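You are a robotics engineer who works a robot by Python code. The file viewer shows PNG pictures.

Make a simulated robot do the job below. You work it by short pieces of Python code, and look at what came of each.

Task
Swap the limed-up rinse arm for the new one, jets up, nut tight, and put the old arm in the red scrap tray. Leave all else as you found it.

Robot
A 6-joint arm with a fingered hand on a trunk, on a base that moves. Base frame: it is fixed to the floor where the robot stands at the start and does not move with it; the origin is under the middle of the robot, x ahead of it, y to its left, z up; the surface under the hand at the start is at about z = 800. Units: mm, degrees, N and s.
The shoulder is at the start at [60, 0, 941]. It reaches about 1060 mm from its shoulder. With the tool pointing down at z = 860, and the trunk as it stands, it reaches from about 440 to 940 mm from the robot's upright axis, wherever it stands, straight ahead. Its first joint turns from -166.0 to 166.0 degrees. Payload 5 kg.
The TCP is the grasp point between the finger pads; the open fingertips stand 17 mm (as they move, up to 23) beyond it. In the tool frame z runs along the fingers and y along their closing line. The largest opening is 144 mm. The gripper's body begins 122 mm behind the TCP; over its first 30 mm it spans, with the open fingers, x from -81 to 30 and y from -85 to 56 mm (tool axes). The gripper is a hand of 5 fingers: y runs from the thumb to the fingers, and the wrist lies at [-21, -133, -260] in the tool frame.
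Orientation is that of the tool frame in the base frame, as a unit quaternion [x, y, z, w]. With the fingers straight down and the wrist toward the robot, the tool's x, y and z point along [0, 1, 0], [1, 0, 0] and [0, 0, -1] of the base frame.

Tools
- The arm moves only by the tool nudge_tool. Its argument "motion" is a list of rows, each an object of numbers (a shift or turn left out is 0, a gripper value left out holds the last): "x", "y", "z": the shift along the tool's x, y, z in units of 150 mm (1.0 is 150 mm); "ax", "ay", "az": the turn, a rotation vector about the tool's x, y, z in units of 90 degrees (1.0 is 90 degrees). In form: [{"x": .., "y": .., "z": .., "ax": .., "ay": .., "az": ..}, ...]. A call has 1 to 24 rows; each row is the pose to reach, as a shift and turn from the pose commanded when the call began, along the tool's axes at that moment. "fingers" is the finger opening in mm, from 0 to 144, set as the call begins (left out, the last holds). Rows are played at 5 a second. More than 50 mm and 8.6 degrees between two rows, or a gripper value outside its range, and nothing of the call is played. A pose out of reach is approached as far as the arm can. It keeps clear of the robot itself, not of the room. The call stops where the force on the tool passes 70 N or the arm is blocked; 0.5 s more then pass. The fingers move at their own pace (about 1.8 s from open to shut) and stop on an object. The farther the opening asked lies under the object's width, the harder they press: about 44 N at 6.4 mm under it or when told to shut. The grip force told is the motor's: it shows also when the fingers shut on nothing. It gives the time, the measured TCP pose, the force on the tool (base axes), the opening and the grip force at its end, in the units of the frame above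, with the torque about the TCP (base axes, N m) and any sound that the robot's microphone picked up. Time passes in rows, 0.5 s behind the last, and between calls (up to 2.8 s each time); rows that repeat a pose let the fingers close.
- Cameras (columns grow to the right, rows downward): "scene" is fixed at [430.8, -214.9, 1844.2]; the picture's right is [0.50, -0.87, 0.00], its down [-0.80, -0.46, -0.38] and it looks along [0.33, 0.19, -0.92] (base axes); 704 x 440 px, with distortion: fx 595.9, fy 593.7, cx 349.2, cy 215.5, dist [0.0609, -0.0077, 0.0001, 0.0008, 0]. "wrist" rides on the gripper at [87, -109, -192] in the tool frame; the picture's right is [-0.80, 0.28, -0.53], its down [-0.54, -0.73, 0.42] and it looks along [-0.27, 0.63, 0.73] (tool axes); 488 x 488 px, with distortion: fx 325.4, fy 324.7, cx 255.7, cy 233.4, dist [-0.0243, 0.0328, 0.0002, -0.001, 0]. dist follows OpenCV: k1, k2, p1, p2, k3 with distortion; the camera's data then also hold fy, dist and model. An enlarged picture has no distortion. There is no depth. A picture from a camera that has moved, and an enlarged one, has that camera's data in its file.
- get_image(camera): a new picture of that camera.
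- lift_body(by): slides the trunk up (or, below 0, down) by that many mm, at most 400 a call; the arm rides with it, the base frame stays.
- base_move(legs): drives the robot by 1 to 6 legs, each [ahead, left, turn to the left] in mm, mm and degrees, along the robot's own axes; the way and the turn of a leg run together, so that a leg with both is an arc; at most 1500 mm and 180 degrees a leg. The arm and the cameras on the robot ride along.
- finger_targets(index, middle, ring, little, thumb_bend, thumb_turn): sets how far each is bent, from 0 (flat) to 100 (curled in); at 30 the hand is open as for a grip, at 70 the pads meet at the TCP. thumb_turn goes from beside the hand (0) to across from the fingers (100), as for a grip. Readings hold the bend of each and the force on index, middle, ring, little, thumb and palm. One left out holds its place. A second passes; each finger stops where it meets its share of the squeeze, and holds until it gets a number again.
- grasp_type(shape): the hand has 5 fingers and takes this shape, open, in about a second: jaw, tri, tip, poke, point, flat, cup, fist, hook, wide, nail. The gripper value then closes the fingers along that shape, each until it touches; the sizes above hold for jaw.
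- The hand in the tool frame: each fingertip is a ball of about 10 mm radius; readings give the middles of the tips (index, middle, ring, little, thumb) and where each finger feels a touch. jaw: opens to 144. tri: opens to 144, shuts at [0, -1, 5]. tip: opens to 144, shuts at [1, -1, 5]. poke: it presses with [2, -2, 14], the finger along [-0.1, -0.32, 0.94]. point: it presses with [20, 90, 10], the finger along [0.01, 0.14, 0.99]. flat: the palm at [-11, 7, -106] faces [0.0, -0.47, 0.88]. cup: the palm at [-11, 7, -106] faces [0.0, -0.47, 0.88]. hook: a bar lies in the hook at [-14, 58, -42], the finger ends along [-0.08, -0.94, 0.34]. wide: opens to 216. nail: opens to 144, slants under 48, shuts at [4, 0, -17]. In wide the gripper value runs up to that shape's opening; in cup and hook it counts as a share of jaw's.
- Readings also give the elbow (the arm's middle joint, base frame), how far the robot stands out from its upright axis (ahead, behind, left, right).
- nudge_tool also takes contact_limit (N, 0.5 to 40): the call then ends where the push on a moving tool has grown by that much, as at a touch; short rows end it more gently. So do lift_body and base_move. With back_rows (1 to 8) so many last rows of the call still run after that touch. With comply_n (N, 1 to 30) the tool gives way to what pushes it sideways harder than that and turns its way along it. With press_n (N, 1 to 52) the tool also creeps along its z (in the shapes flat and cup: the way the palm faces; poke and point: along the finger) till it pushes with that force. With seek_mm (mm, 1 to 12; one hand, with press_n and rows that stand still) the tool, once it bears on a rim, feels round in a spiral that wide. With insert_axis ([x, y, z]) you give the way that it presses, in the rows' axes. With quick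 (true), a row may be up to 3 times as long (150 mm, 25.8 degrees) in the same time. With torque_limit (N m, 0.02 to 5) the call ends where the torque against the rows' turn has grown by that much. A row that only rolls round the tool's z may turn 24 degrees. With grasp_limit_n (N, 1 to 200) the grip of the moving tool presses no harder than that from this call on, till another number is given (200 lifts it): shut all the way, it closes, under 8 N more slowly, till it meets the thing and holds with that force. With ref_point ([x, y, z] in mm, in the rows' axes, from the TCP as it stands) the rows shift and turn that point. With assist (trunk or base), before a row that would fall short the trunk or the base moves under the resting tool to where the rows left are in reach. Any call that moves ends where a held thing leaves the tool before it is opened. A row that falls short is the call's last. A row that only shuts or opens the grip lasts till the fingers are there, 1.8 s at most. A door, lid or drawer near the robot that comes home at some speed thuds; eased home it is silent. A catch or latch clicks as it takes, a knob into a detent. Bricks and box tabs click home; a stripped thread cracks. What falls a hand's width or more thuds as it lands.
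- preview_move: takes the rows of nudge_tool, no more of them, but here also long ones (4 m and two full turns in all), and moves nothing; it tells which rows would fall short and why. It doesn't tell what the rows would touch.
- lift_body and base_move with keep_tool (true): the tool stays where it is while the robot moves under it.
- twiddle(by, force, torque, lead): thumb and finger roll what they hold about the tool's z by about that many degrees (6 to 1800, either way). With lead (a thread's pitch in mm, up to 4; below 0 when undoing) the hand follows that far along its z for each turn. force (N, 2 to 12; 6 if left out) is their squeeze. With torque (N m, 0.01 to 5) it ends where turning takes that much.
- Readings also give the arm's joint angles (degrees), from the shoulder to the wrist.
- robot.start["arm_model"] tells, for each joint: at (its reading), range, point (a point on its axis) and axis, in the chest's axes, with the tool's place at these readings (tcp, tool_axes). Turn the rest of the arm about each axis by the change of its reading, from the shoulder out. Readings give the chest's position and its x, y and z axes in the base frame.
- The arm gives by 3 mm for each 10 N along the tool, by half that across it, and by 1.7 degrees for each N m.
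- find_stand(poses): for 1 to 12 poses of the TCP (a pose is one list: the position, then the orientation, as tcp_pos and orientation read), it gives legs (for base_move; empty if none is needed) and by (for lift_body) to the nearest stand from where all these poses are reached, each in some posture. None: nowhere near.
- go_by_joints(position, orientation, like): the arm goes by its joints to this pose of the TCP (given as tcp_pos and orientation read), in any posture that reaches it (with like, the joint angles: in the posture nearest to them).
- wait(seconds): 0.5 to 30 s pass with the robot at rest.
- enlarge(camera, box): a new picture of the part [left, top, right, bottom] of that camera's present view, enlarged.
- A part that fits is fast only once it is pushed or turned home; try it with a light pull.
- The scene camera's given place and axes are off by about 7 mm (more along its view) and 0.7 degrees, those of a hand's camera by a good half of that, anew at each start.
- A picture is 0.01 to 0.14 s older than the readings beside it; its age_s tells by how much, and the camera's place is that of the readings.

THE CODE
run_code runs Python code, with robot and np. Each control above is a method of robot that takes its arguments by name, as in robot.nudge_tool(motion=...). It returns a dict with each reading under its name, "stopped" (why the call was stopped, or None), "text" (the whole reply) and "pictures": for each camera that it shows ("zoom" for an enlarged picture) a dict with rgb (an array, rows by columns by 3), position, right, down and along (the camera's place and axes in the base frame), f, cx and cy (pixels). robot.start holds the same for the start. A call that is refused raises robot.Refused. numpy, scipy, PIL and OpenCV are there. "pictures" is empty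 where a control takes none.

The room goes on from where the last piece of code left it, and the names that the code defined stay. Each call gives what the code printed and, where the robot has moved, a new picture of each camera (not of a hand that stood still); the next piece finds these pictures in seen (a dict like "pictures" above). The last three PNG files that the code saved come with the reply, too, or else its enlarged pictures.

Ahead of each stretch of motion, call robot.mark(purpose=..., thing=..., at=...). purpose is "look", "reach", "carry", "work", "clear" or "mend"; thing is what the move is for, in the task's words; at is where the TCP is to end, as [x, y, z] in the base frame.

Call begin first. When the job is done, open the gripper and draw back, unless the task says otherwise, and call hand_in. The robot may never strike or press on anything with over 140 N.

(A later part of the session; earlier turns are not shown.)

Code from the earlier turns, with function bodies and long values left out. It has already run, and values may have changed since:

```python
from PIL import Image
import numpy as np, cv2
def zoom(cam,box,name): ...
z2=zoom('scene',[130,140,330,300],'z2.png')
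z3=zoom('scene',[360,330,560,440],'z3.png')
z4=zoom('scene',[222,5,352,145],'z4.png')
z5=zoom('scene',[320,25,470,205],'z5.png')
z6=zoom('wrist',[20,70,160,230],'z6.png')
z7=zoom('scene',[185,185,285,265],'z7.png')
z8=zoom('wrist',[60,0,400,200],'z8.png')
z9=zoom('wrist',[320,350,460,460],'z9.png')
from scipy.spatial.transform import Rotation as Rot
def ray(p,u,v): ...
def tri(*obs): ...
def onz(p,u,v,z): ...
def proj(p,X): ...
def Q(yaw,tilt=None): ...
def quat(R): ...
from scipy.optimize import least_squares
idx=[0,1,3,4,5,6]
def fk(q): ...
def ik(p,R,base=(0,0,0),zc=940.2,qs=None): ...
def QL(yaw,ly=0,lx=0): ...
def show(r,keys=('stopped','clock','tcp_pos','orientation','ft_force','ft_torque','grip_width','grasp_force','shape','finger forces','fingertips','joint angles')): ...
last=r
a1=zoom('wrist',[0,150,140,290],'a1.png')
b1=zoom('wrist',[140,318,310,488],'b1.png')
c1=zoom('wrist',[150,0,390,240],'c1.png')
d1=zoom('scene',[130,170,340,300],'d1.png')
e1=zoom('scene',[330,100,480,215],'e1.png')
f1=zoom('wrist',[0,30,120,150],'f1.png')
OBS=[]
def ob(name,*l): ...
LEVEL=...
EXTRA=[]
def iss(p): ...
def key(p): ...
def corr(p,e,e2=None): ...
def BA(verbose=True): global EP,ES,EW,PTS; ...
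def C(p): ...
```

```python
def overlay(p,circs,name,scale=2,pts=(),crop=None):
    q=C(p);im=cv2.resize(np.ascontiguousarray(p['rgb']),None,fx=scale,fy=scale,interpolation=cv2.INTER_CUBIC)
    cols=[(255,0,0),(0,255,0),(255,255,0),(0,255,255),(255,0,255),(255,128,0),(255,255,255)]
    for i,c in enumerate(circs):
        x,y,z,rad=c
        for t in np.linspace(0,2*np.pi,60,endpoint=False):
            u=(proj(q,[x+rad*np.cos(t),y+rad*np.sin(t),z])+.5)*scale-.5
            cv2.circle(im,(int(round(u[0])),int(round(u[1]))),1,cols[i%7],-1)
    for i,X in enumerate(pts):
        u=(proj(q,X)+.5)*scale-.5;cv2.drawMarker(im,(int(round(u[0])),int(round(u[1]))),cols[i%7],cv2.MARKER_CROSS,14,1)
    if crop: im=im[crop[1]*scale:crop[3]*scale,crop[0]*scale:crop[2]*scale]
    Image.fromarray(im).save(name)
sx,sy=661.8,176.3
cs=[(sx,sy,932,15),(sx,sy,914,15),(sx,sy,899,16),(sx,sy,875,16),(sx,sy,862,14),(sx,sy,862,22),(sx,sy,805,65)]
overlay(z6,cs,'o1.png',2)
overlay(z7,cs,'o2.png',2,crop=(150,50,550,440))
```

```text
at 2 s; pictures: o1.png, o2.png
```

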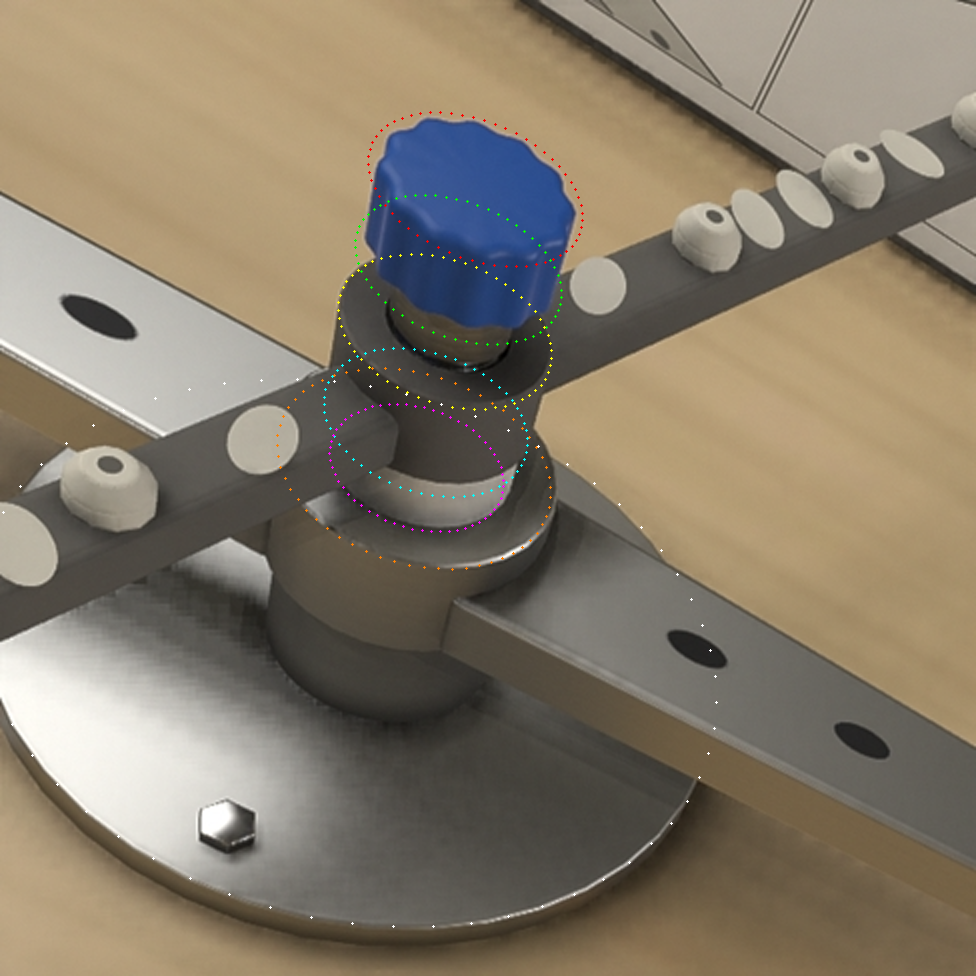

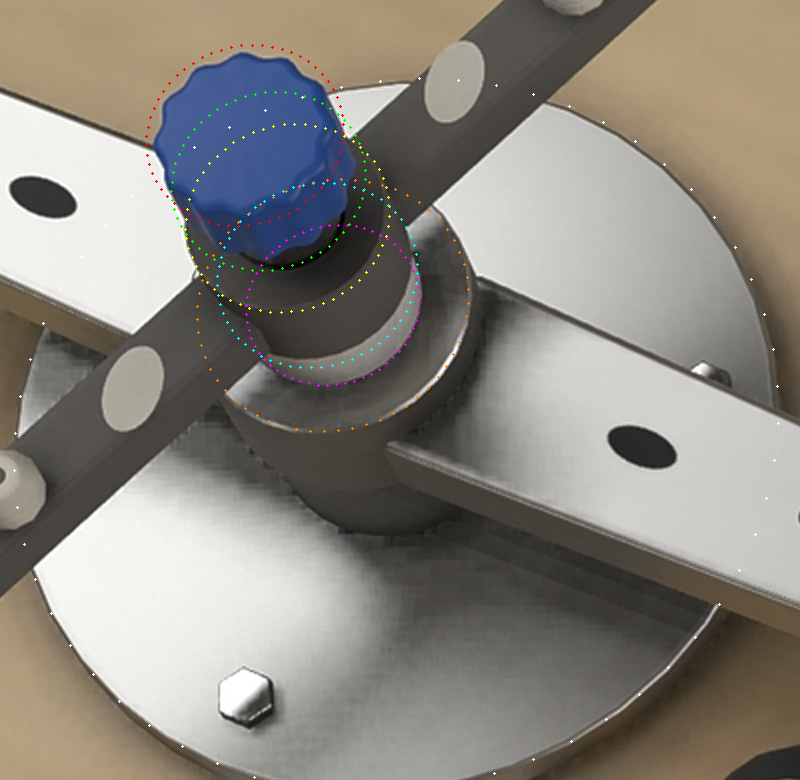

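```python
from scipy.spatial.transform import Slerp
from scipy.interpolate import PchipInterpolator
def pose(r=None):
    r=r or last
    return np.array(r['tcp_pos'],float),Rot.from_quat(r['orientation']).as_matrix()
def rel(p0,R0,p,R):
    d=R0.T@(np.array(p,float)-p0)/150;a=np.degrees(Rot.from_matrix(R0.T@R).as_rotvec())/90
    return dict(x=float(d[0]),y=float(d[1]),z=float(d[2]),ax=float(a[0]),ay=float(a[1]),az=float(a[2]))
def plan(wps,step=35,astep=7,start=None,nmin=2):
    p0,R0=start or pose()
    P=[p0]+[np.array(w[0],float) for w in wps];Rs=[R0]
    for w in wps: Rs.append(Rs[-1] if w[1] is None else w[1])
    RV=np.array([np.degrees(Rot.from_matrix(R0.T@R).as_rotvec()) for R in Rs])
    L=[0]
    for i in range(1,len(P)):
        L.append(L[-1]+max(np.linalg.norm(P[i]-P[i-1])/step,np.degrees(Rot.from_matrix(Rs[i-1].T@Rs[i]).magnitude())/astep,1e-3))
    fp=PchipInterpolator(L,np.array(P));fr=PchipInterpolator(L,RV)
    n=max(nmin,int(np.ceil(L[-1]*1.15)))
    while True:
        t=np.arange(1,n+1)/n;s=(0.5*t+0.5*(3*t**2-2*t**3))*L[-1]
        pp=fp(s);rr=[R0@Rot.from_rotvec(np.radians(v)).as_matrix() for v in fr(s)]
        dp=np.linalg.norm(np.diff(np.vstack([p0,pp]),axis=0),axis=1).max()
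        da=max(np.degrees(Rot.from_matrix(a.T@b).magnitude()) for a,b in zip([R0]+rr[:-1],rr))
        if dp<49 and da<8.4: break
        n+=1
    return [rel(p0,R0,p,R) for p,R in zip(pp,rr)]
def go(wps,step=35,astep=7,nmin=2,quiet=False,**kw):
    global last
    rows=plan(wps,step,astep,nmin=nmin)
    last=robot.nudge_tool(motion=rows,**kw)
    if not quiet: print(len(rows),'rows');brief()
    return last
def brief(r=None):
    r=r or last
    skip=('elbow','trunk','robot x','stands out','chest')
    print('\n'.join(l for l in r['text'].split('\n') if not l.startswith(skip)))
    p,R=pose(r);print('yaw',round(np.degrees(np.arctan2(R[1,1],R[0,1])),2),'zaxis',R[:,2].round(4))
YAW=75.7
wps=[([sx-3,sy-40,995],Q(YAW-6)),([sx,sy,972],Q(YAW))]
print(robot.preview_move(motion=plan(wps))['text'])
robot.mark(purpose='reach',thing='nut',at=[sx,sy,972])
last=robot.grasp_type(shape='tip');brief()
go(wps,fingers=56)
```

```text
every row is in reach
fingertips at the last pose, as now bent (base frame): [[672.0, 257.0, 967.0], [697.0, 252.0, 966.0], [719.0, 247.0, 972.0], [740.0, 239.0, 998.0], [641.0, 96.0, 969.0]]
clock: 2.5
tcp_pos: [648.5, -122.5, 1000.9]
orientation: [0.667, 0.745, -0.001, 0.001]
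ft_force: [1.0, -0.1, 0.4]
ft_torque: [-0.04, -0.04, 0.0]
grip_width: 136.1
grasp_force: 0.2
shape: tip
bend: [31.0, 90.0, 93.0, 93.0, 31.0, 97.0]
finger forces: [0.2, 0.0, 0.0, 0.0, 0.0, 0.0]
fingertips: [[0.4, 80.9, 4.3], [-13.8, -5.0, -61.0], [-36.3, -10.3, -75.6], [-51.9, -13.4, -81.0], [0.0, -83.1, 3.8]]
joint angles: [7.3, -17.9, 0.0, 117.3, -7.3, 51.2, -23.7]
yaw 6.32 zaxis [ 2.0e-04 -2.8e-03 -1.0e+00]
12 rows
clock: 6.2
tcp_pos: [660.7, 177.5, 972.3]
orientation: [0.126, 0.992, 0.001, -0.001]
ft_force: [-0.3, 0.5, 0.0]
ft_torque: [0.0, 0.0, 0.0]
grip_width: 55.9
grasp_force: 0.0
shape: tip
bend: [54.0, 93.0, 95.0, 96.0, 55.0, 100.0]
finger forces: [0.0, 0.0, 0.0, 0.0, 0.0, 0.0]
fingertips: [[-0.1, 38.2, 6.1], [-11.7, -5.0, -67.7], [-35.1, -10.3, -77.7], [-50.7, -12.7, -88.2], [-0.5, -40.0, 4.6]]
joint angles: [-16.1, 9.6, 0.0, 92.8, 15.8, 68.5, -85.3]
joints allow a turn about the tool's z of: [170.0, -70.0]
yaw 75.52 zaxis [-0.0017  0.0022 -1.    ]
at 6 s; pictures: scene, wrist
```

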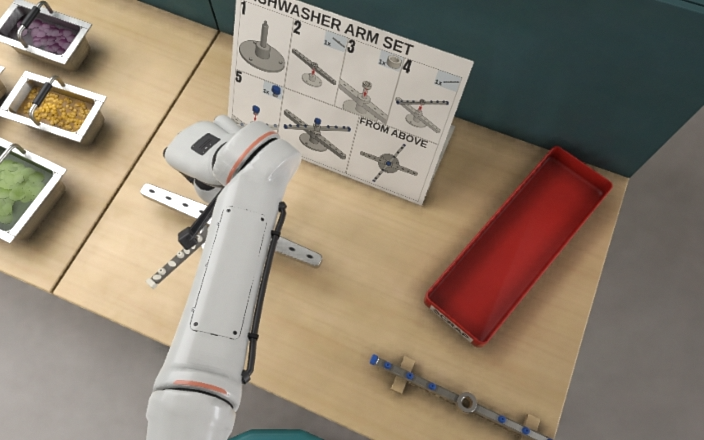

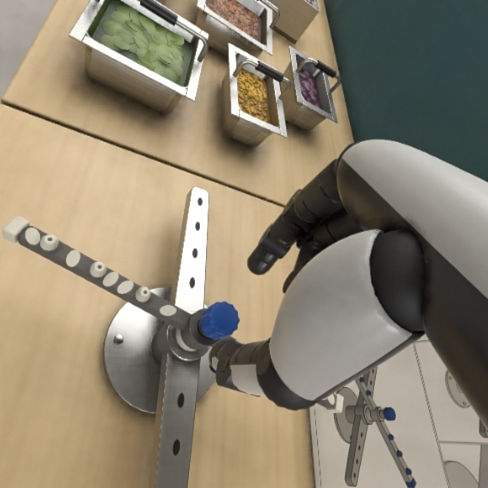

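```python
W2=seen['wrist'];r2=last
a2=zoom('wrist',[140,240,290,390],'a2.png')
b2=zoom('wrist',[0,180,220,400],'b2.png')
overlay(a2,[(sx,sy,932,14),(sx,sy,916,14),(sx,sy,899,16),(sx,sy,879,16),(sx,sy,863,14),(sx,sy,862,22)],'o1.png',2)
q=C(b2)
for n in ['bolt','h-1','oj-1','os-1']: print(n,proj(q,PTS[n]).round(1))
for n in ['h1','h2']: print(n,proj(C(W2),PTS[n]).round(1))
```

```text
a2.png (488, 488, 3) {'position': array([ 549.4,   93.8, 1163.1]), 'right': array([0.8425, 0.0745, 0.5334]), 'down': array([ 0.3424, -0.8387, -0.4236]), 'along': array([ 0.4159,  0.5395, -0.7321]), 'f': 1051.7, 'cx': 375.5, 'cy': -21.4, 'age_s': 0.027}
b2.png (488, 488, 3) {'position': array([ 549.4,   93.8, 1163.1]), 'right': array([0.8425, 0.0745, 0.5334]), 'down': array([ 0.3424, -0.8387, -0.4236]), 'along': array([ 0.4159,  0.5395, -0.7321]), 'f': 717.9, 'cx': 565.3, 'cy': 118.3, 'age_s': 0.027}
bolt [266.8 354.1]
h-1 [428.6 227.4]
oj-1 [324.1 249.2]
os-1 [375.9 289.1]
h1 [183.  400.8]
h2 [178.3 447.9]
at 6 s; pictures: a2.png, b2.png, o1.png
```

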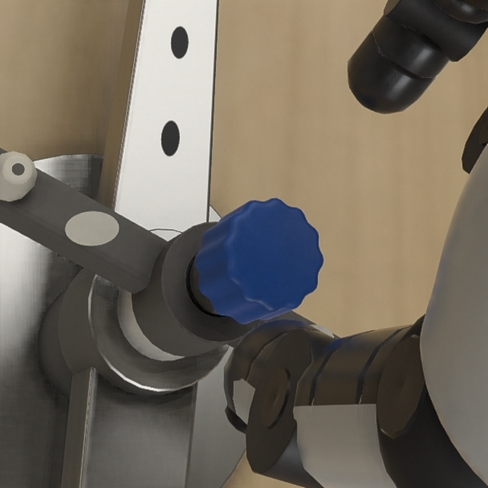

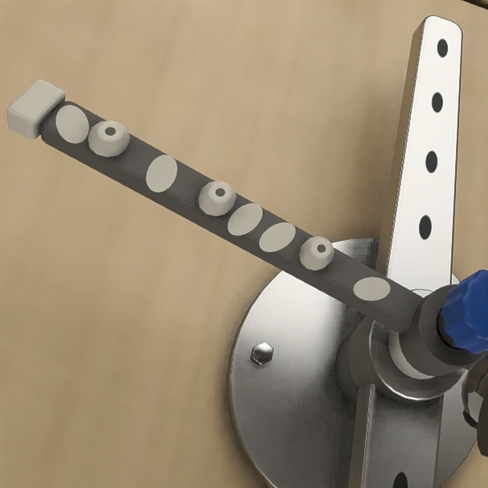

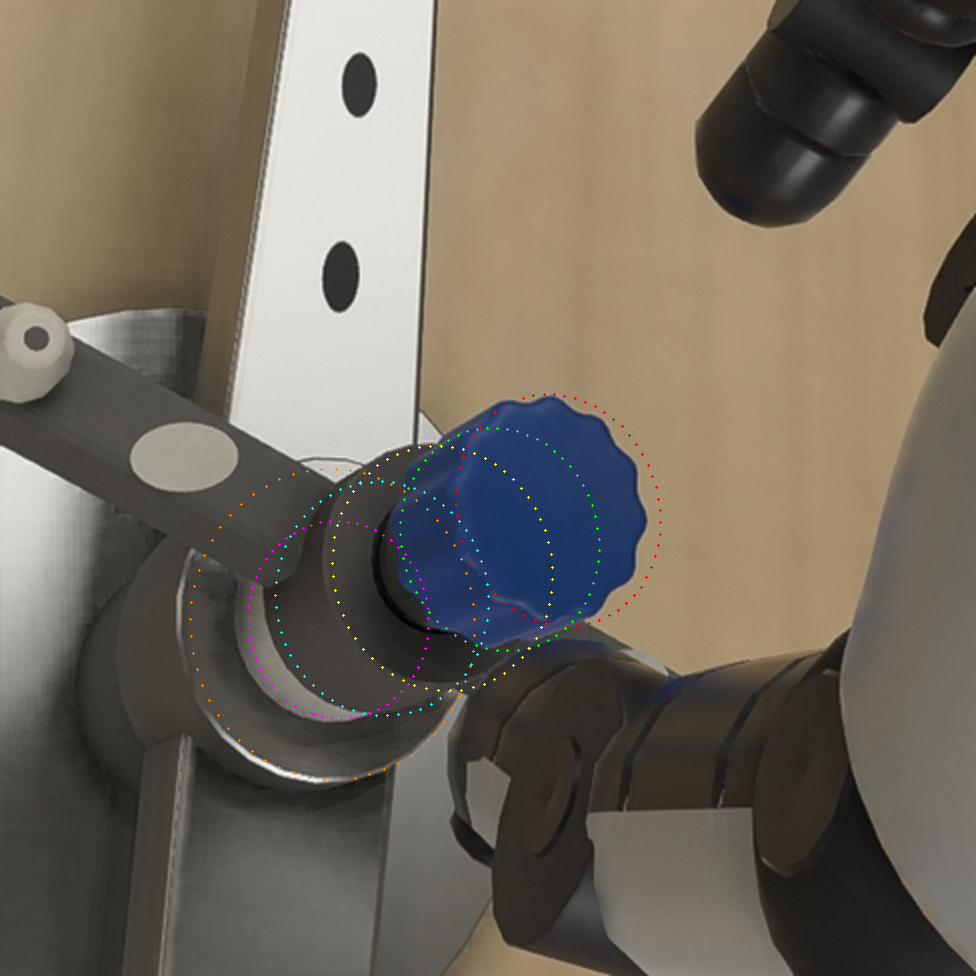

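```python
ob('nut',(a2,274,255.5))
ob('bolt',(b2,262.5,353.5))
ob('h-1',(a2,170.3,138),(b2,425,227))
ob('h-2',(a2,179.5,42.5),(b2,431.5,161.5),(z7,79,110),(d1,183.5,119.5))
ob('h-3',(b2,437.5,102),(d1,127.5,96))
ob('h-4',(b2,442.5,48),(d1,72.5,73))
ob('oj-1',(a2,18,169),(b2,321,248.5))
ob('oj-2',(b2,220,192),(z7,47,378),(d1,164,283.5))
ob('oj-3',(b2,110.5,131),(d1,101.5,340))
ob('os-1',(a2,92,228.5),(b2,371.5,289))
ob('h1',(W2,181,400.5));ob('h2',(W2,176.5,447.5))
LEVEL[0]+=['h-2','h-3','h-4'];LEVEL[1]+=['oj-2','oj-3']
BA()
p,R=pose(r2)
for i in (0,4):
    X=p+R@np.array(r2['fingertips'][i]);print(proj(C(a2),X),proj(a2,X),10*a2['f']/((X-C(a2)['position'])@C(a2)['along']))
```

```text
cost 16.3 ES [-8.48 -3.86 -5.88 -0.38 -0.06  0.51] EW [ 1.52  1.15  4.71 -0.03 -0.19 -0.21]
bolt [608.2 169.8 806.9] [1.3 1.  4.4]
cardbl [841.2 312.3 798.9] [2.7 2.3 4.6]
cardbr [ 883.6 -105.5  798.9] [2.9 2.2 4.6]
cardc [905.6 -18.6 855.3] [2.9 2.1 4.3]
cardtr [1034.8  -90.1 1058.8] [3.4 2.6 3.6]
h-1 [655.5 230.4 853.2] [1.4 1.3 3.9]
h-2 [652.  264.6 853.2] [1.5 1.4 4. ]
h-3 [648.6 299.1 853.2] [1.6 1.6 4. ]
h-4 [645.1 333.3 853.2] [1.6 1.7 4. ]
h1 [666.7 120.4 853.2] [1.4 1.1 3.9]
h2 [670.   86.  853.2] [1.4 1.1 3.9]
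h3 [673.4  51.5 853.2] [1.4 1.2 3.9]
h4 [676.9  17.2 853.2] [1.4 1.2 3.9]
nhub [ 593.  -328.6  829.9] [2.  2.6 4.2]
nj-1 [ 588.6 -269.1  829.2] [1.8 2.3 4.3]
nj-2 [ 585.5 -229.1  829.2] [1.6 2.1 4.3]
nj1 [ 598.  -388.7  829. ] [2.2 3.  4.3]
nj2 [ 601.2 -428.8  829. ] [2.4 3.2 4.3]
nj3 [ 604.6 -468.4  829.2] [2.5 3.4 4.3]
nut [661.4 175.4 930.4] [1.5 1.1 3.8]
oj-1 [602.9 190.2 898.9] [1.1 1.  3.8]
oj-2 [563.9 200.2 898.9] [1.  1.  3.8]
oj-3 [525.2 210.2 898.8] [1.  1.  3.8]
oj1 [719.5 160.5 898.8] [1.7 1.3 3.8]
oj2 [757.8 150.5 898.9] [1.8 1.4 3.8]
oj3 [796.2 140.5 899. ] [2.  1.6 3.8]
os-1 [626.9 183.1 890.7] [1.2 1.  3.9]
os1 [695.6 167.8 890.8] [1.6 1.2 3.9]
big []
[396.40182171  71.15431941] [399.36195198  74.15073542] 41.26197258115748
[291.39518555 382.71284753] [299.36490766 380.09659227] 51.27687887049332
at 6 s; pictures: none, as the robot has not moved
```

```python
sx,sy=661.2,175.4
robot.mark(purpose='reach',thing='nut',at=[sx+.2,sy+.9,929])
go([([sx+.2,sy+.9,929],Q(YAW))],step=18,fingers=46,contact_limit=8)
a3=zoom('wrist',[180,220,330,370],'a3.png');r3=last
overlay(a3,[(sx,sy,930.4,14),(sx,sy,914.4,14),(sx,sy,897.4,16)],'o1.png',2)
```

```text
3 rows
clock: 8.5
tcp_pos: [663.1, 176.8, 930.1]
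orientation: [0.121, 0.993, 0.0, -0.001]
ft_force: [0.2, 0.1, 0.0]
ft_torque: [-0.03, 0.01, 0.01]
grip_width: 47.1
grasp_force: 0.1
shape: tip
bend: [57.0, 93.0, 95.0, 96.0, 57.0, 100.0]
finger forces: [0.0, 0.1, 0.0, 0.0, 0.1, 0.0]
fingertips: [[0.0, 32.4, 5.5], [-11.7, -5.0, -67.7], [-34.7, -9.9, -79.1], [-51.9, -11.9, -87.9], [0.3, -34.7, 4.7]]
joint angles: [-16.0, 11.2, 0.0, 96.8, 19.6, 63.5, -88.2]
joints allow a turn about the tool's z of: [180.0, -70.0]
yaw 76.11 zaxis [-2.e-03  2.e-04 -1.e+00]
a3.png (488, 488, 3) {'position': array([ 551.4,   91.7, 1119.8]), 'right': array([0.8431, 0.0845, 0.5312]), 'down': array([ 0.3507, -0.8351, -0.4238]), 'along': array([ 0.4078,  0.5435, -0.7337]), 'f': 1052.3, 'cx': 245.8, 'cy': 43.3, 'age_s': 0.053}
at 8 s; pictures: scene, wrist, a3.png, o1.png
```

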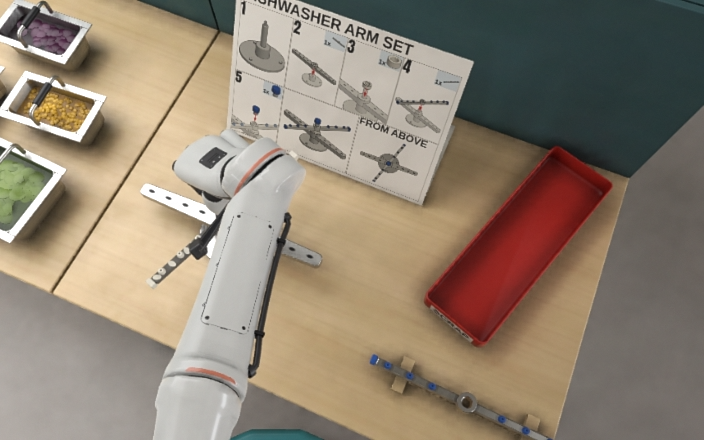

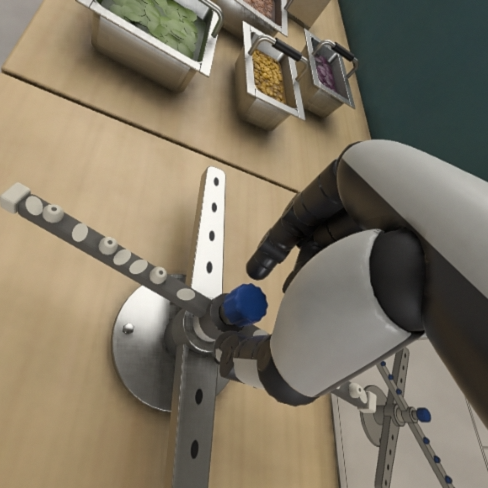

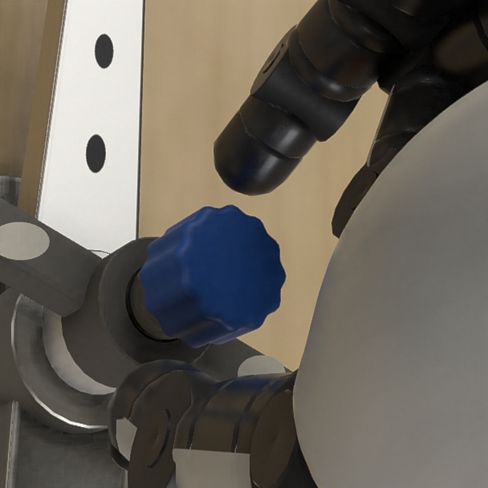

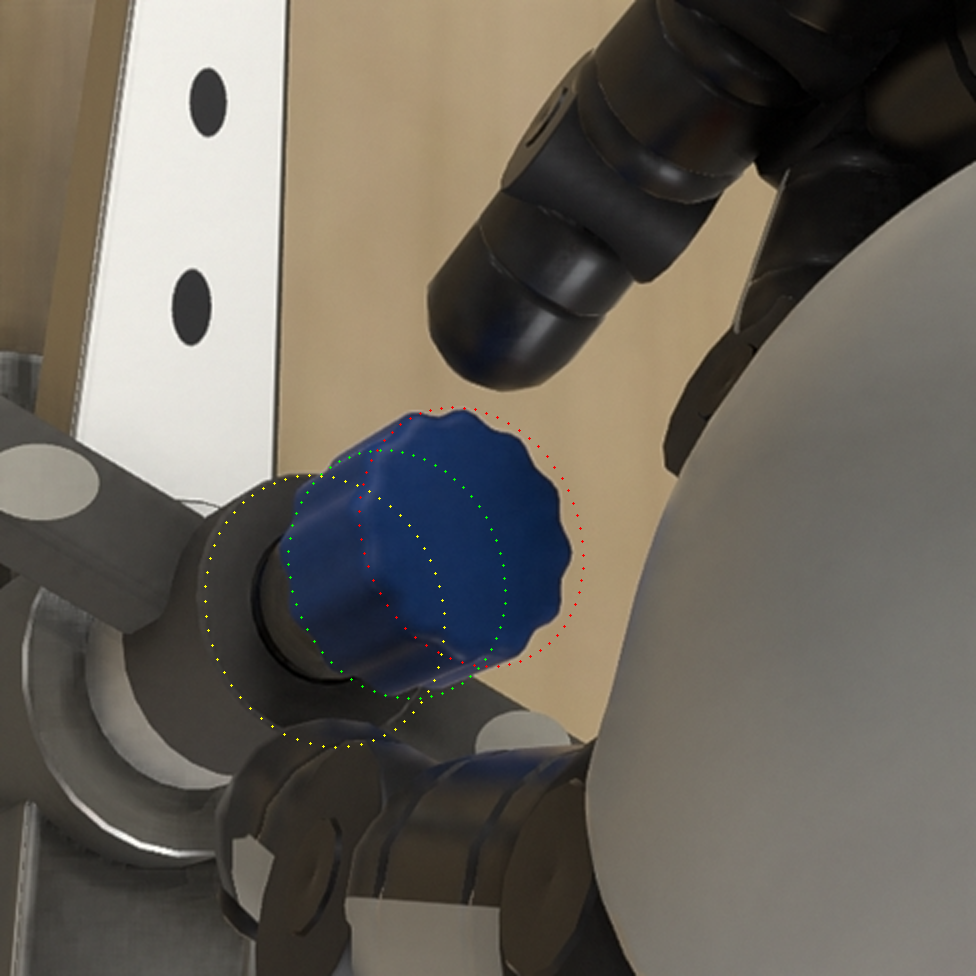

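```python
def rows_mm(*l):
    return [dict(x=a[0]/150,y=a[1]/150,z=a[2]/150,**({} if len(a)<4 else dict(ax=a[3]/90,ay=a[4]/90,az=a[5]/90))) for a in l]
def nud(*l,**kw):
    global last
    last=robot.nudge_tool(motion=rows_mm(*l),**kw);brief();return last
def tool_ray(p,r,u,v,zt):
    P,R=pose(r);o,d=ray(C(p),u,v);o=R.T@(o-P);d=R.T@d
    return (o+d*(zt-o[2])/d[2]).round(1)
for zt in (-3,0,3): print(tool_ray(a3,r3,232,268.5,zt))
nud((2,0,1),(2,0,1),(2,0,1),(2,0,1),(2,0,1),fingers=15,grasp_limit_n=6)
a4=zoom('wrist',[180,220,330,370],'a4.png');r4=last
```

```text
[ 3.6 -4.4 -3. ]
[ 2.3 -2.7  0. ]
[ 1. -1.  3.]
clock: 9.9
tcp_pos: [660.9, 175.1, 928.8]
orientation: [0.121, 0.993, 0.0, 0.0]
ft_force: [-1.0, -1.3, 1.8]
mean force: [-0.33, -1.17, 0.24]
ft_torque: [0.0, 0.0, 0.02]
grip_width: 24.4
grasp_force: 6.4
shape: tip
bend: [64.0, 98.0, 99.0, 100.0, 63.0, 100.0]
finger forces: [3.8, 0.0, 0.1, 0.0, 5.2, 0.1]
fingertips: [[1.1, 20.2, 4.7], [-12.2, -6.1, -77.6], [-34.7, -9.8, -87.8], [-51.7, -9.2, -95.6], [0.4, -24.3, 4.5]]
touch: [[-0.7, 12.8, 4.6], -, -, -, [-1.2, -15.2, 4.6]]
joint angles: [-16.0, 11.0, 0.0, 97.2, 19.8, 63.3, -88.3]
joints allow a turn about the tool's z of: [180.0, -70.0]
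yaw 76.11 zaxis [ 0.  0. -1.]
a4.png (488, 488, 3) {'position': array([ 549.7,   91. , 1120. ]), 'right': array([0.8426, 0.0833, 0.532 ]), 'down': array([ 0.3504, -0.8349, -0.4245]), 'along': array([ 0.4088,  0.5441, -0.7327]), 'f': 1052.3, 'cx': 245.8, 'cy': 43.3, 'age_s': 0.05}
at 10 s; pictures: scene, wrist, a4.png
```

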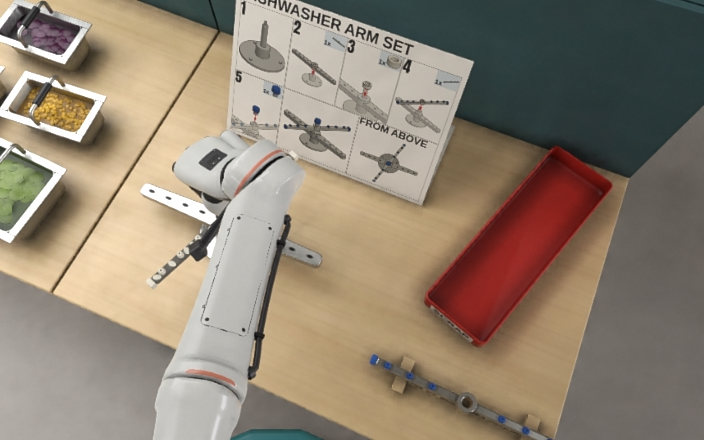

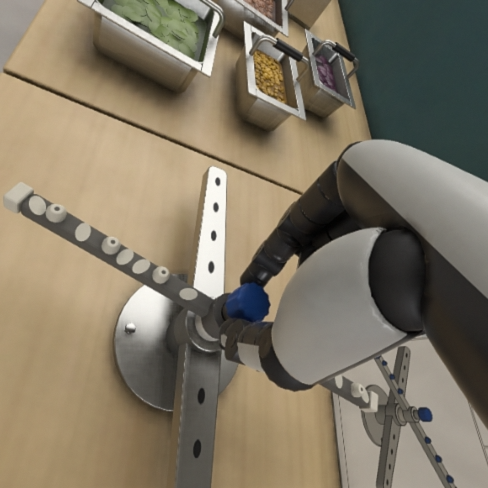

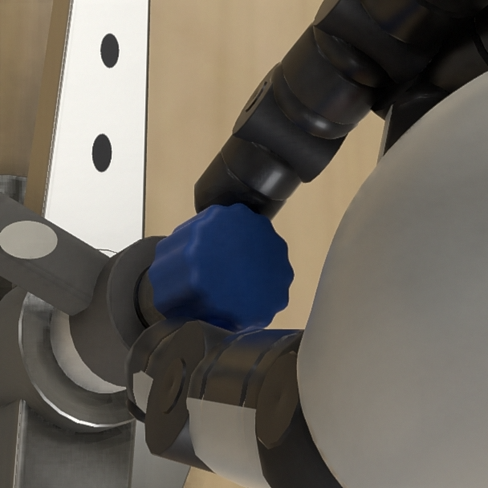

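```python
robot.mark(purpose='work',thing='nut',at=[660.9,175.1,930.5])
last=robot.twiddle(by=-360,force=10,lead=-1.5);brief()
a5=zoom('wrist',[180,220,330,370],'a5.png');r5=last
```

```text
clock: 44.6
tcp_pos: [678.4, 156.8, 931.0]
orientation: [0.643, 0.766, -0.004, 0.008]
ft_force: [0.8, -1.8, 0.1]
mean force: [0.31, -3.07, 0.47]
ft_torque: [-0.04, 0.0, 0.03]
grip_width: 1.2
grasp_force: 10.2
shape: tip
bend: [71.0, 100.0, 100.0, 100.0, 66.0, 100.0]
finger forces: [0.0, 0.0, 0.1, 0.0, 0.0, 0.0]
fingertips: [[3.3, -0.7, 3.4], [-12.4, -3.0, -83.5], [-34.9, -6.4, -93.1], [-51.2, -6.1, -100.4], [-1.9, -15.6, 3.0]]
joint angles: [-29.8, 2.9, 0.0, 106.7, -38.3, 45.9, 29.7]
fingers rolled: -170.0
strokes: 3
stopped: the grip shut on nothing
yaw 9.98 zaxis [ 0.0071 -0.0164 -0.9998]
a5.png (488, 488, 3) {'position': array([ 555. ,  227.7, 1118.5]), 'right': array([ 0.4107, -0.7261,  0.5514]), 'down': array([-0.6196, -0.666 , -0.4154]), 'along': array([ 0.6689, -0.1709, -0.7234]), 'f': 1052.3, 'cx': 245.8, 'cy': 43.3, 'age_s': 0.048}
at 45 s; pictures: scene, wrist, a5.png
```

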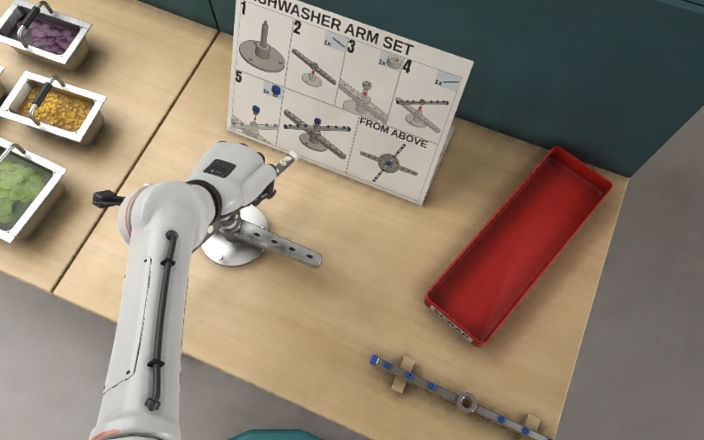

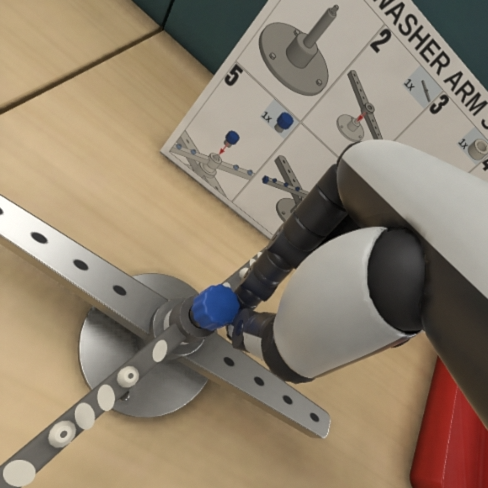

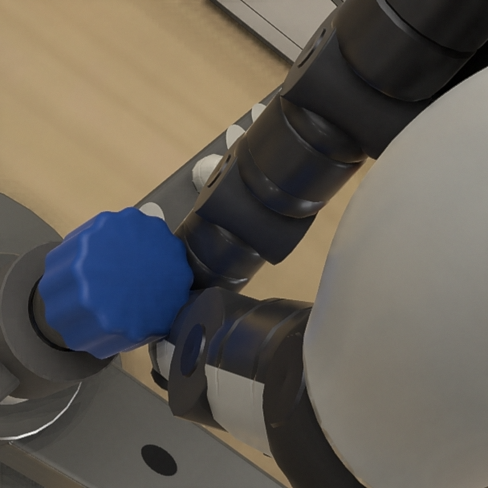

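```python
print(last['text'])
W5=seen['wrist'];S5=seen['scene']
b5=zoom('wrist',[90,240,290,440],'b5.png')
overlay(b5,[(sx,sy,930.4,14),(sx,sy,914.4,14),(sx,sy,897.4,16),(sx,sy,860.4,22),(sx,sy,803.4,65)],'o1.png',2,pts=[PTS[n] for n in ['h1','h2','h-1','oj-1','os-1','bolt']])
overlay(W5,[(sx,sy,803.4,65)],'o2.png',2,pts=[PTS[n] for n in ['h1','h2','h3','h4','h-1','h-2','h-3','h-4','oj-1','oj-2','oj-3','oj1','oj2','os-1','bolt','cardbl']])
```

```text
clock: 44.6
tcp_pos: [678.4, 156.8, 931.0]
orientation: [0.643, 0.766, -0.004, 0.008]
ft_force: [0.8, -1.8, 0.1]
mean force: [0.31, -3.07, 0.47]
ft_torque: [-0.04, 0.0, 0.03]
grip_width: 1.2
grasp_force: 10.2
shape: tip
bend: [71.0, 100.0, 100.0, 100.0, 66.0, 100.0]
finger forces: [0.0, 0.0, 0.1, 0.0, 0.0, 0.0]
fingertips: [[3.3, -0.7, 3.4], [-12.4, -3.0, -83.5], [-34.9, -6.4, -93.1], [-51.2, -6.1, -100.4], [-1.9, -15.6, 3.0]]
joint angles: [-29.8, 2.9, 0.0, 106.7, -38.3, 45.9, 29.7]
elbow: [224.6, -118.9, 1291.1]
trunk travel left (down, up): [-350.0, 240.0]
robot x, y, heading: [119.8, -160.5, 5.9]
stands out: [651.0, 319.0, 353.0, 319.0]
chest position: [119.5, -158.2, 940.6]
chest axes: [[0.9939, 0.1104, -0.0008], [-0.1104, 0.9939, -0.0009], [0.0007, 0.001, 1.0]]
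fingers rolled: -170.0
strokes: 3
stopped: the grip shut on nothing
b5.png (488, 488, 3) {'position': array([ 555. ,  227.7, 1118.5]), 'right': array([ 0.4107, -0.7261,  0.5514]), 'down': array([-0.6196, -0.666 , -0.4154]), 'along': array([ 0.6689, -0.1709, -0.7234]), 'f': 788.7, 'cx': 403.3, 'cy': -16.1, 'age_s': 0.048}
at 45 s; pictures: b5.png, o1.png, o2.png
```

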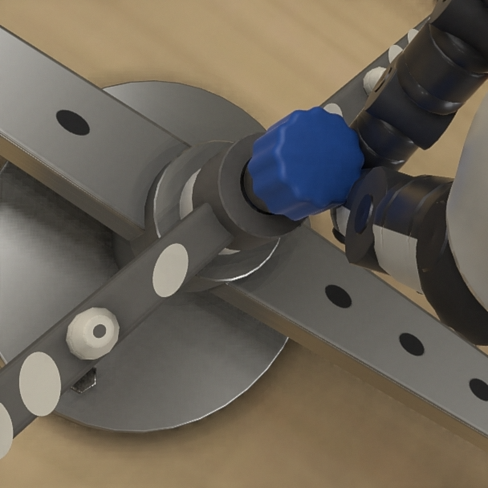

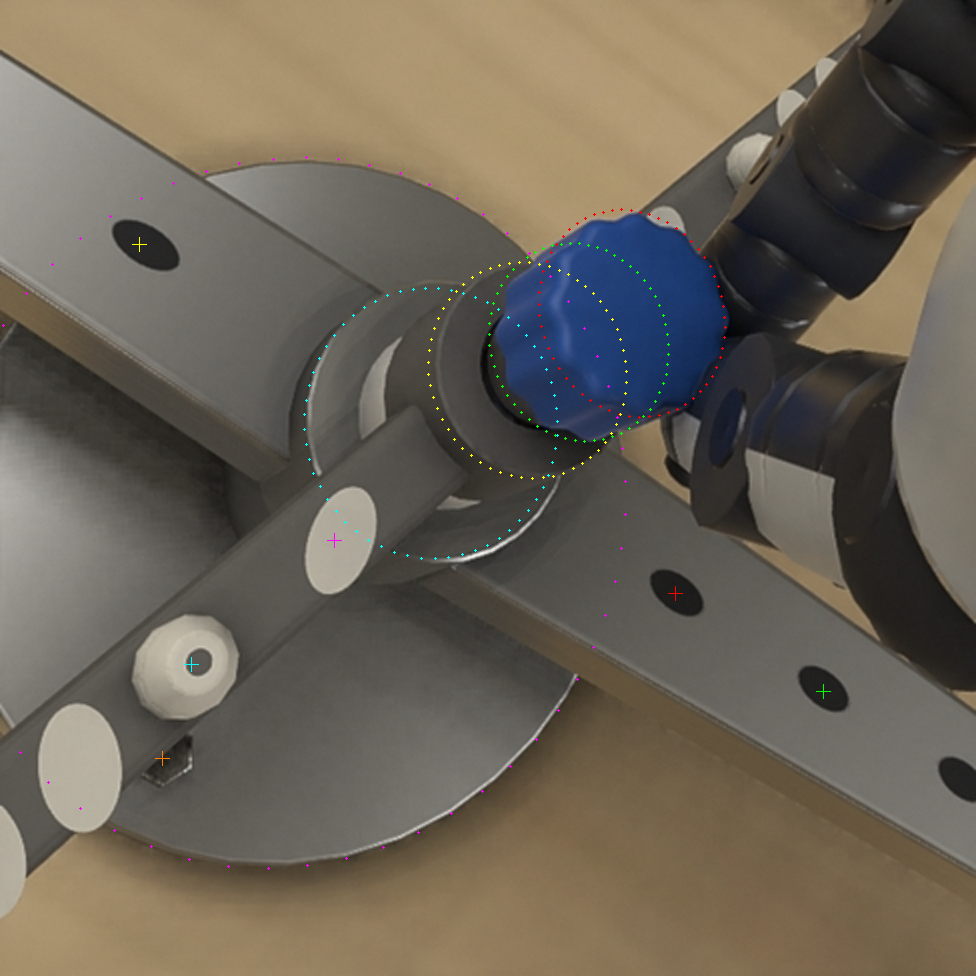

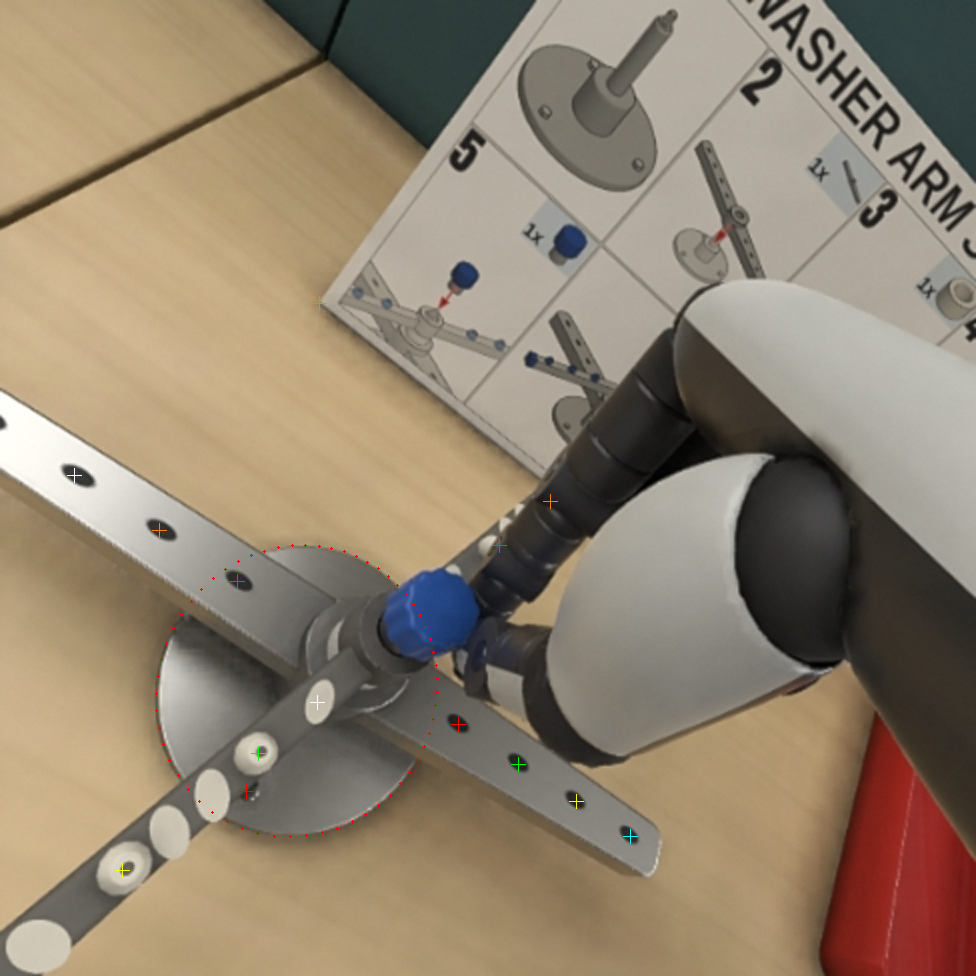

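```python
ob('h-1',(b5,73,122.5));ob('h1',(b5,338.5,296.3));ob('h2',(b5,411.7,344.3))
ob('oj-1',(b5,99.5,331));ob('os-1',(b5,170.3,270));ob('h3',(W5,288,400));ob('h4',(W5,314.5,417.3));ob('h-2',(W5,80.5,265));ob('h-3',(W5,39,237.5));ob('oj-2',(W5,64,434));ob('cardbl',(W5,160.5,151))
ob('h-1',(a3,95.7,153.3),(a4,101.7,152.7));ob('h-2',(a3,104,51),(a4,109.7,50.3));ob('os-1',(a4,28.3,239.3))
BA()
def topview(p,z,c,half=22,n=440):
    q=C(p);xs=np.linspace(-half,half,n)
    X,Y=np.meshgrid(xs,xs)
    P=np.stack([c[0]-Y,c[1]-X,np.full_like(X,z)],-1)-q['position']
    d=P@q['along'];u=q['f']*(P@q['right'])/d+q['cx'];v=q['f']*(P@q['down'])/d+q['cy']
    return cv2.remap(np.ascontiguousarray(p['rgb']),u.astype(np.float32),v.astype(np.float32),cv2.INTER_CUBIC)
c=PTS['nut']
ims=[topview(p,c[2],c) for p in (z7,a2,a3,a5)]
for im in ims:
    for k in range(12):
        t=np.radians(30*k);cv2.line(im,(int(220+150*np.cos(t)),int(220+150*np.sin(t))),(int(220+175*np.cos(t)),int(220+175*np.sin(t))),(255,255,0),1)
    cv2.circle(im,(220,220),140,(255,0,0),1)
Image.fromarray(np.vstack([np.hstack(ims[:2]),np.hstack(ims[2:])])).save('o1.png')
```

```text
cost 19.8 ES [-9.9  -3.42 -5.93 -0.42  0.05  0.65] EW [ 1.54  1.19  3.81 -0.18 -0.08 -0.16]
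bolt [607.8 168.7 807.4] [0.8 0.7 3.5]
cardbl [840.9 310.1 799.9] [1.7 1.5 3.7]
cardbr [ 882.  -107.2  799.9] [1.9 1.3 3.7]
cardc [904.3 -20.3 856. ] [1.8 1.3 3.6]
cardtr [1033.2  -91.9 1059.4] [2.1 1.6 3.3]
h-1 [655.2 229.  853.8] [0.7 0.7 3.2]
h-2 [651.8 263.4 853.7] [0.8 0.8 3.2]
h-3 [648.6 297.8 853.7] [0.8 0.9 3.2]
h-4 [645.1 331.9 853.7] [0.9 1.1 3.2]
h1 [666.1 119.3 853.7] [0.7 0.7 3.2]
h2 [669.4  84.9 853.6] [0.7 0.7 3.2]
h3 [672.7  50.4 853.7] [0.8 0.7 3.2]
h4 [676.1  16.1 853.7] [0.8 0.7 3.2]
nhub [ 591.1 -329.1  831.4] [1.4 1.7 3.5]
nj-1 [ 586.9 -269.6  830.9] [1.2 1.4 3.5]
nj-2 [ 583.9 -229.7  830.8] [1.1 1.3 3.5]
nj1 [ 595.9 -389.1  830.7] [1.5 1.9 3.5]
nj2 [ 599.  -429.2  830.7] [1.6 2.  3.5]
nj3 [ 602.3 -468.7  830.9] [1.7 2.2 3.5]
nut [661.  174.3 930.9] [0.9 0.8 3.3]
oj-1 [602.6 189.1 899.5] [0.6 0.6 3.1]
oj-2 [563.8 199.2 899.5] [0.6 0.6 3.2]
oj-3 [525.1 209.3 899.5] [0.6 0.7 3.2]
oj1 [718.9 159.2 899.4] [0.9 0.8 3.2]
oj2 [757.2 149.  899.5] [1.  0.9 3.2]
oj3 [795.5 138.9 899.6] [1.1 1.  3.2]
os-1 [626.5 182.  891.4] [0.6 0.6 3.2]
os1 [695.1 166.4 891.4] [0.9 0.8 3.2]
big []
at 45 s; pictures: o1.png
```

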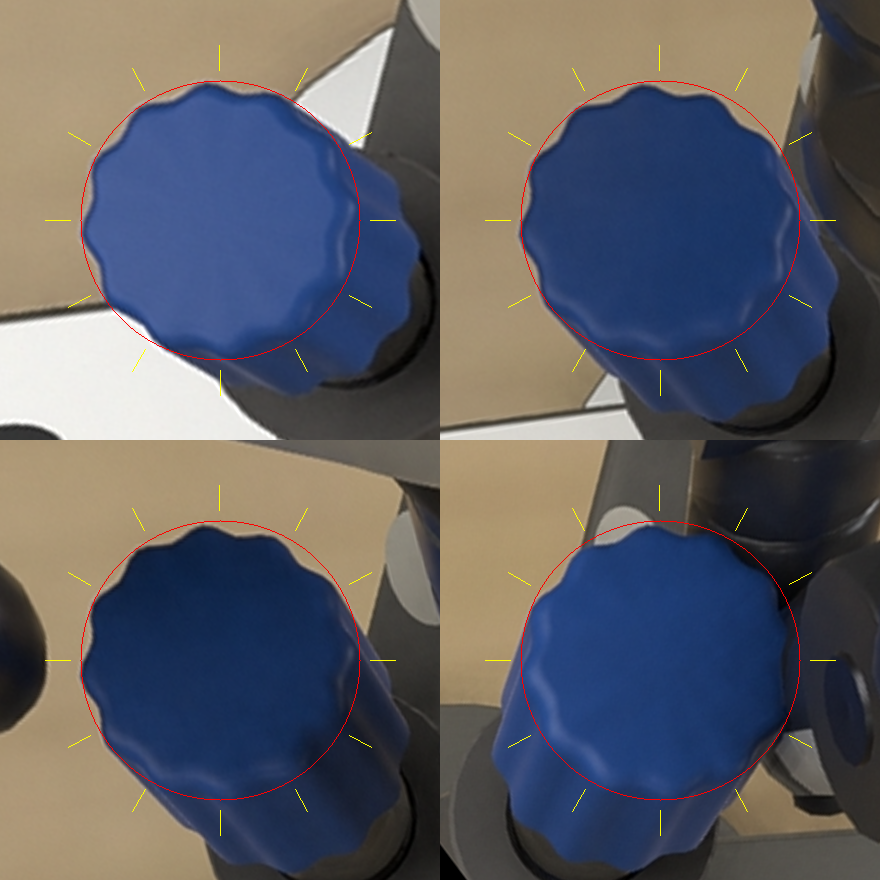

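```python
sx,sy=660.8,174.4
qs=np.array(last['joint angles'])[idx]
for yw in range(10,-100,-20):
    qs,e=ik([sx,sy,928],Q(yw),(119.5,-158.5,6.35),940.6,qs);print(yw,qs,e)
qs=np.array(last['joint angles'])[idx]
for yw in range(10,160,20):
    qs,e=ik([sx,sy,928],Q(yw),(119.5,-158.5,6.35),940.6,qs);print(yw,qs,e)
robot.mark(purpose='mend',thing='nut',at=[sx,sy,928])
nud((-6,2,-2),fingers=30)
last=robot.grasp_type(shape='tri');brief()
go([([sx,sy,928.5],Q(10))],step=10,fingers=62,contact_limit=8)
a6=zoom('wrist',[170,210,330,370],'a6.png');r6=last
```

```text
10 [-32.2   2.5 107.6 -38.9  46.   32.9] 0.0
-10 [-37.1   6.4 103.1 -54.   61.8  55.2] 0.0
-30 [-40.1  12.5  95.5 -62.   80.   67.8] 0.0
-50 [-41.2  19.9  85.6 -67.2  98.6  75.1] 0.0
-70 [-40.5  27.9  74.2 -72.3 117.8  79.1] 0.0
-90 [-38.6  36.   61.8 -79.8 138.8  79.3] 0.0
10 [-32.2   2.5 107.6 -38.9  46.   32.9] 0.0
30 [-26.3   1.7 108.6 -12.7  38.1  -5.2] 0.0
50 [-20.7   4.1 105.8  11.3  43.6 -48.3] 0.0
70 [-16.7   9.2  99.7  19.7  58.  -80.6] 0.0
90 [ -14.7   16.    90.9   17.5   75.4 -104.8] 0.0
110 [ -14.5   23.8   80.2    9.8   93.8 -125.9] 0.0
130 [ -15.8   31.9   68.1   -2.1  113.  -147.3] 0.0
150 [ -18.3   39.7   55.7  -18.9  133.8 -172. ] 0.6
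clock: 45.3
tcp_pos: [681.4, 150.8, 933.9]
orientation: [0.643, 0.766, -0.004, 0.008]
ft_force: [-0.2, -0.3, 0.2]
ft_torque: [-0.04, -0.01, -0.01]
grip_width: 18.2
grasp_force: 0.1
shape: tip
bend: [64.0, 94.0, 98.0, 98.0, 63.0, 100.0]
finger forces: [0.0, 0.0, 0.0, 0.0, 0.1, 0.0]
fingertips: [[1.0, 18.5, 6.0], [-12.2, -5.0, -69.9], [-34.9, -9.4, -85.4], [-51.2, -11.3, -91.3], [1.0, -23.8, 3.2]]
joint angles: [-29.0, 2.7, 0.0, 106.6, -37.5, 45.8, 28.6]
joints allow a turn about the tool's z of: [110.0, -130.0]
yaw 9.98 zaxis [ 0.0071 -0.0164 -0.9998]
clock: 46.3
tcp_pos: [681.0, 151.0, 932.8]
orientation: [0.643, 0.766, -0.004, 0.008]
ft_force: [0.4, -0.6, 0.9]
ft_torque: [0.01, -0.01, 0.01]
grip_width: 136.3
grasp_force: 0.1
shape: tri
bend: [31.0, 33.0, 95.0, 96.0, 32.0, 98.0]
finger forces: [0.1, 0.0, 0.0, 0.0, 0.1, 0.1]
fingertips: [[11.4, 78.9, 5.4], [-13.0, 75.9, 5.8], [-35.2, -10.2, -78.8], [-51.6, -11.6, -87.7], [0.7, -82.0, 2.3]]
joint angles: [-29.0, 2.7, 0.0, 106.6, -37.5, 45.9, 28.5]
yaw 9.98 zaxis [ 0.0071 -0.0164 -0.9998]
4 rows
clock: 48.1
tcp_pos: [661.8, 174.0, 929.6]
orientation: [0.643, 0.765, -0.003, 0.003]
ft_force: [0.3, -0.9, -0.7]
ft_torque: [-0.02, 0.05, -0.03]
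grip_width: 62.9
grasp_force: 0.0
shape: tri
bend: [53.0, 53.0, 95.0, 96.0, 52.0, 100.0]
finger forces: [0.0, 0.1, 0.0, 0.0, 0.0, 0.0]
fingertips: [[12.6, 40.5, 6.0], [-12.7, 41.4, 5.2], [-34.7, -10.4, -78.3], [-51.3, -11.7, -87.1], [0.0, -42.9, 3.5]]
joint angles: [-32.3, 2.4, 0.0, 107.4, -39.3, 46.6, 32.8]
joints allow a turn about the tool's z of: [110.0, -140.0]
yaw 9.9 zaxis [ 7.0e-04 -8.5e-03 -1.0e+00]
a6.png (488, 488, 3) {'position': array([ 538.3,  242.7, 1118.8]), 'right': array([ 0.4152, -0.7327,  0.5392]), 'down': array([-0.6215, -0.6614, -0.42  ]), 'along': array([ 0.6643, -0.1607, -0.7299]), 'f': 986.6, 'cx': 260.9, 'cy': 71.1, 'age_s': 0.051}
at 48 s; pictures: scene, wrist, a6.png
```

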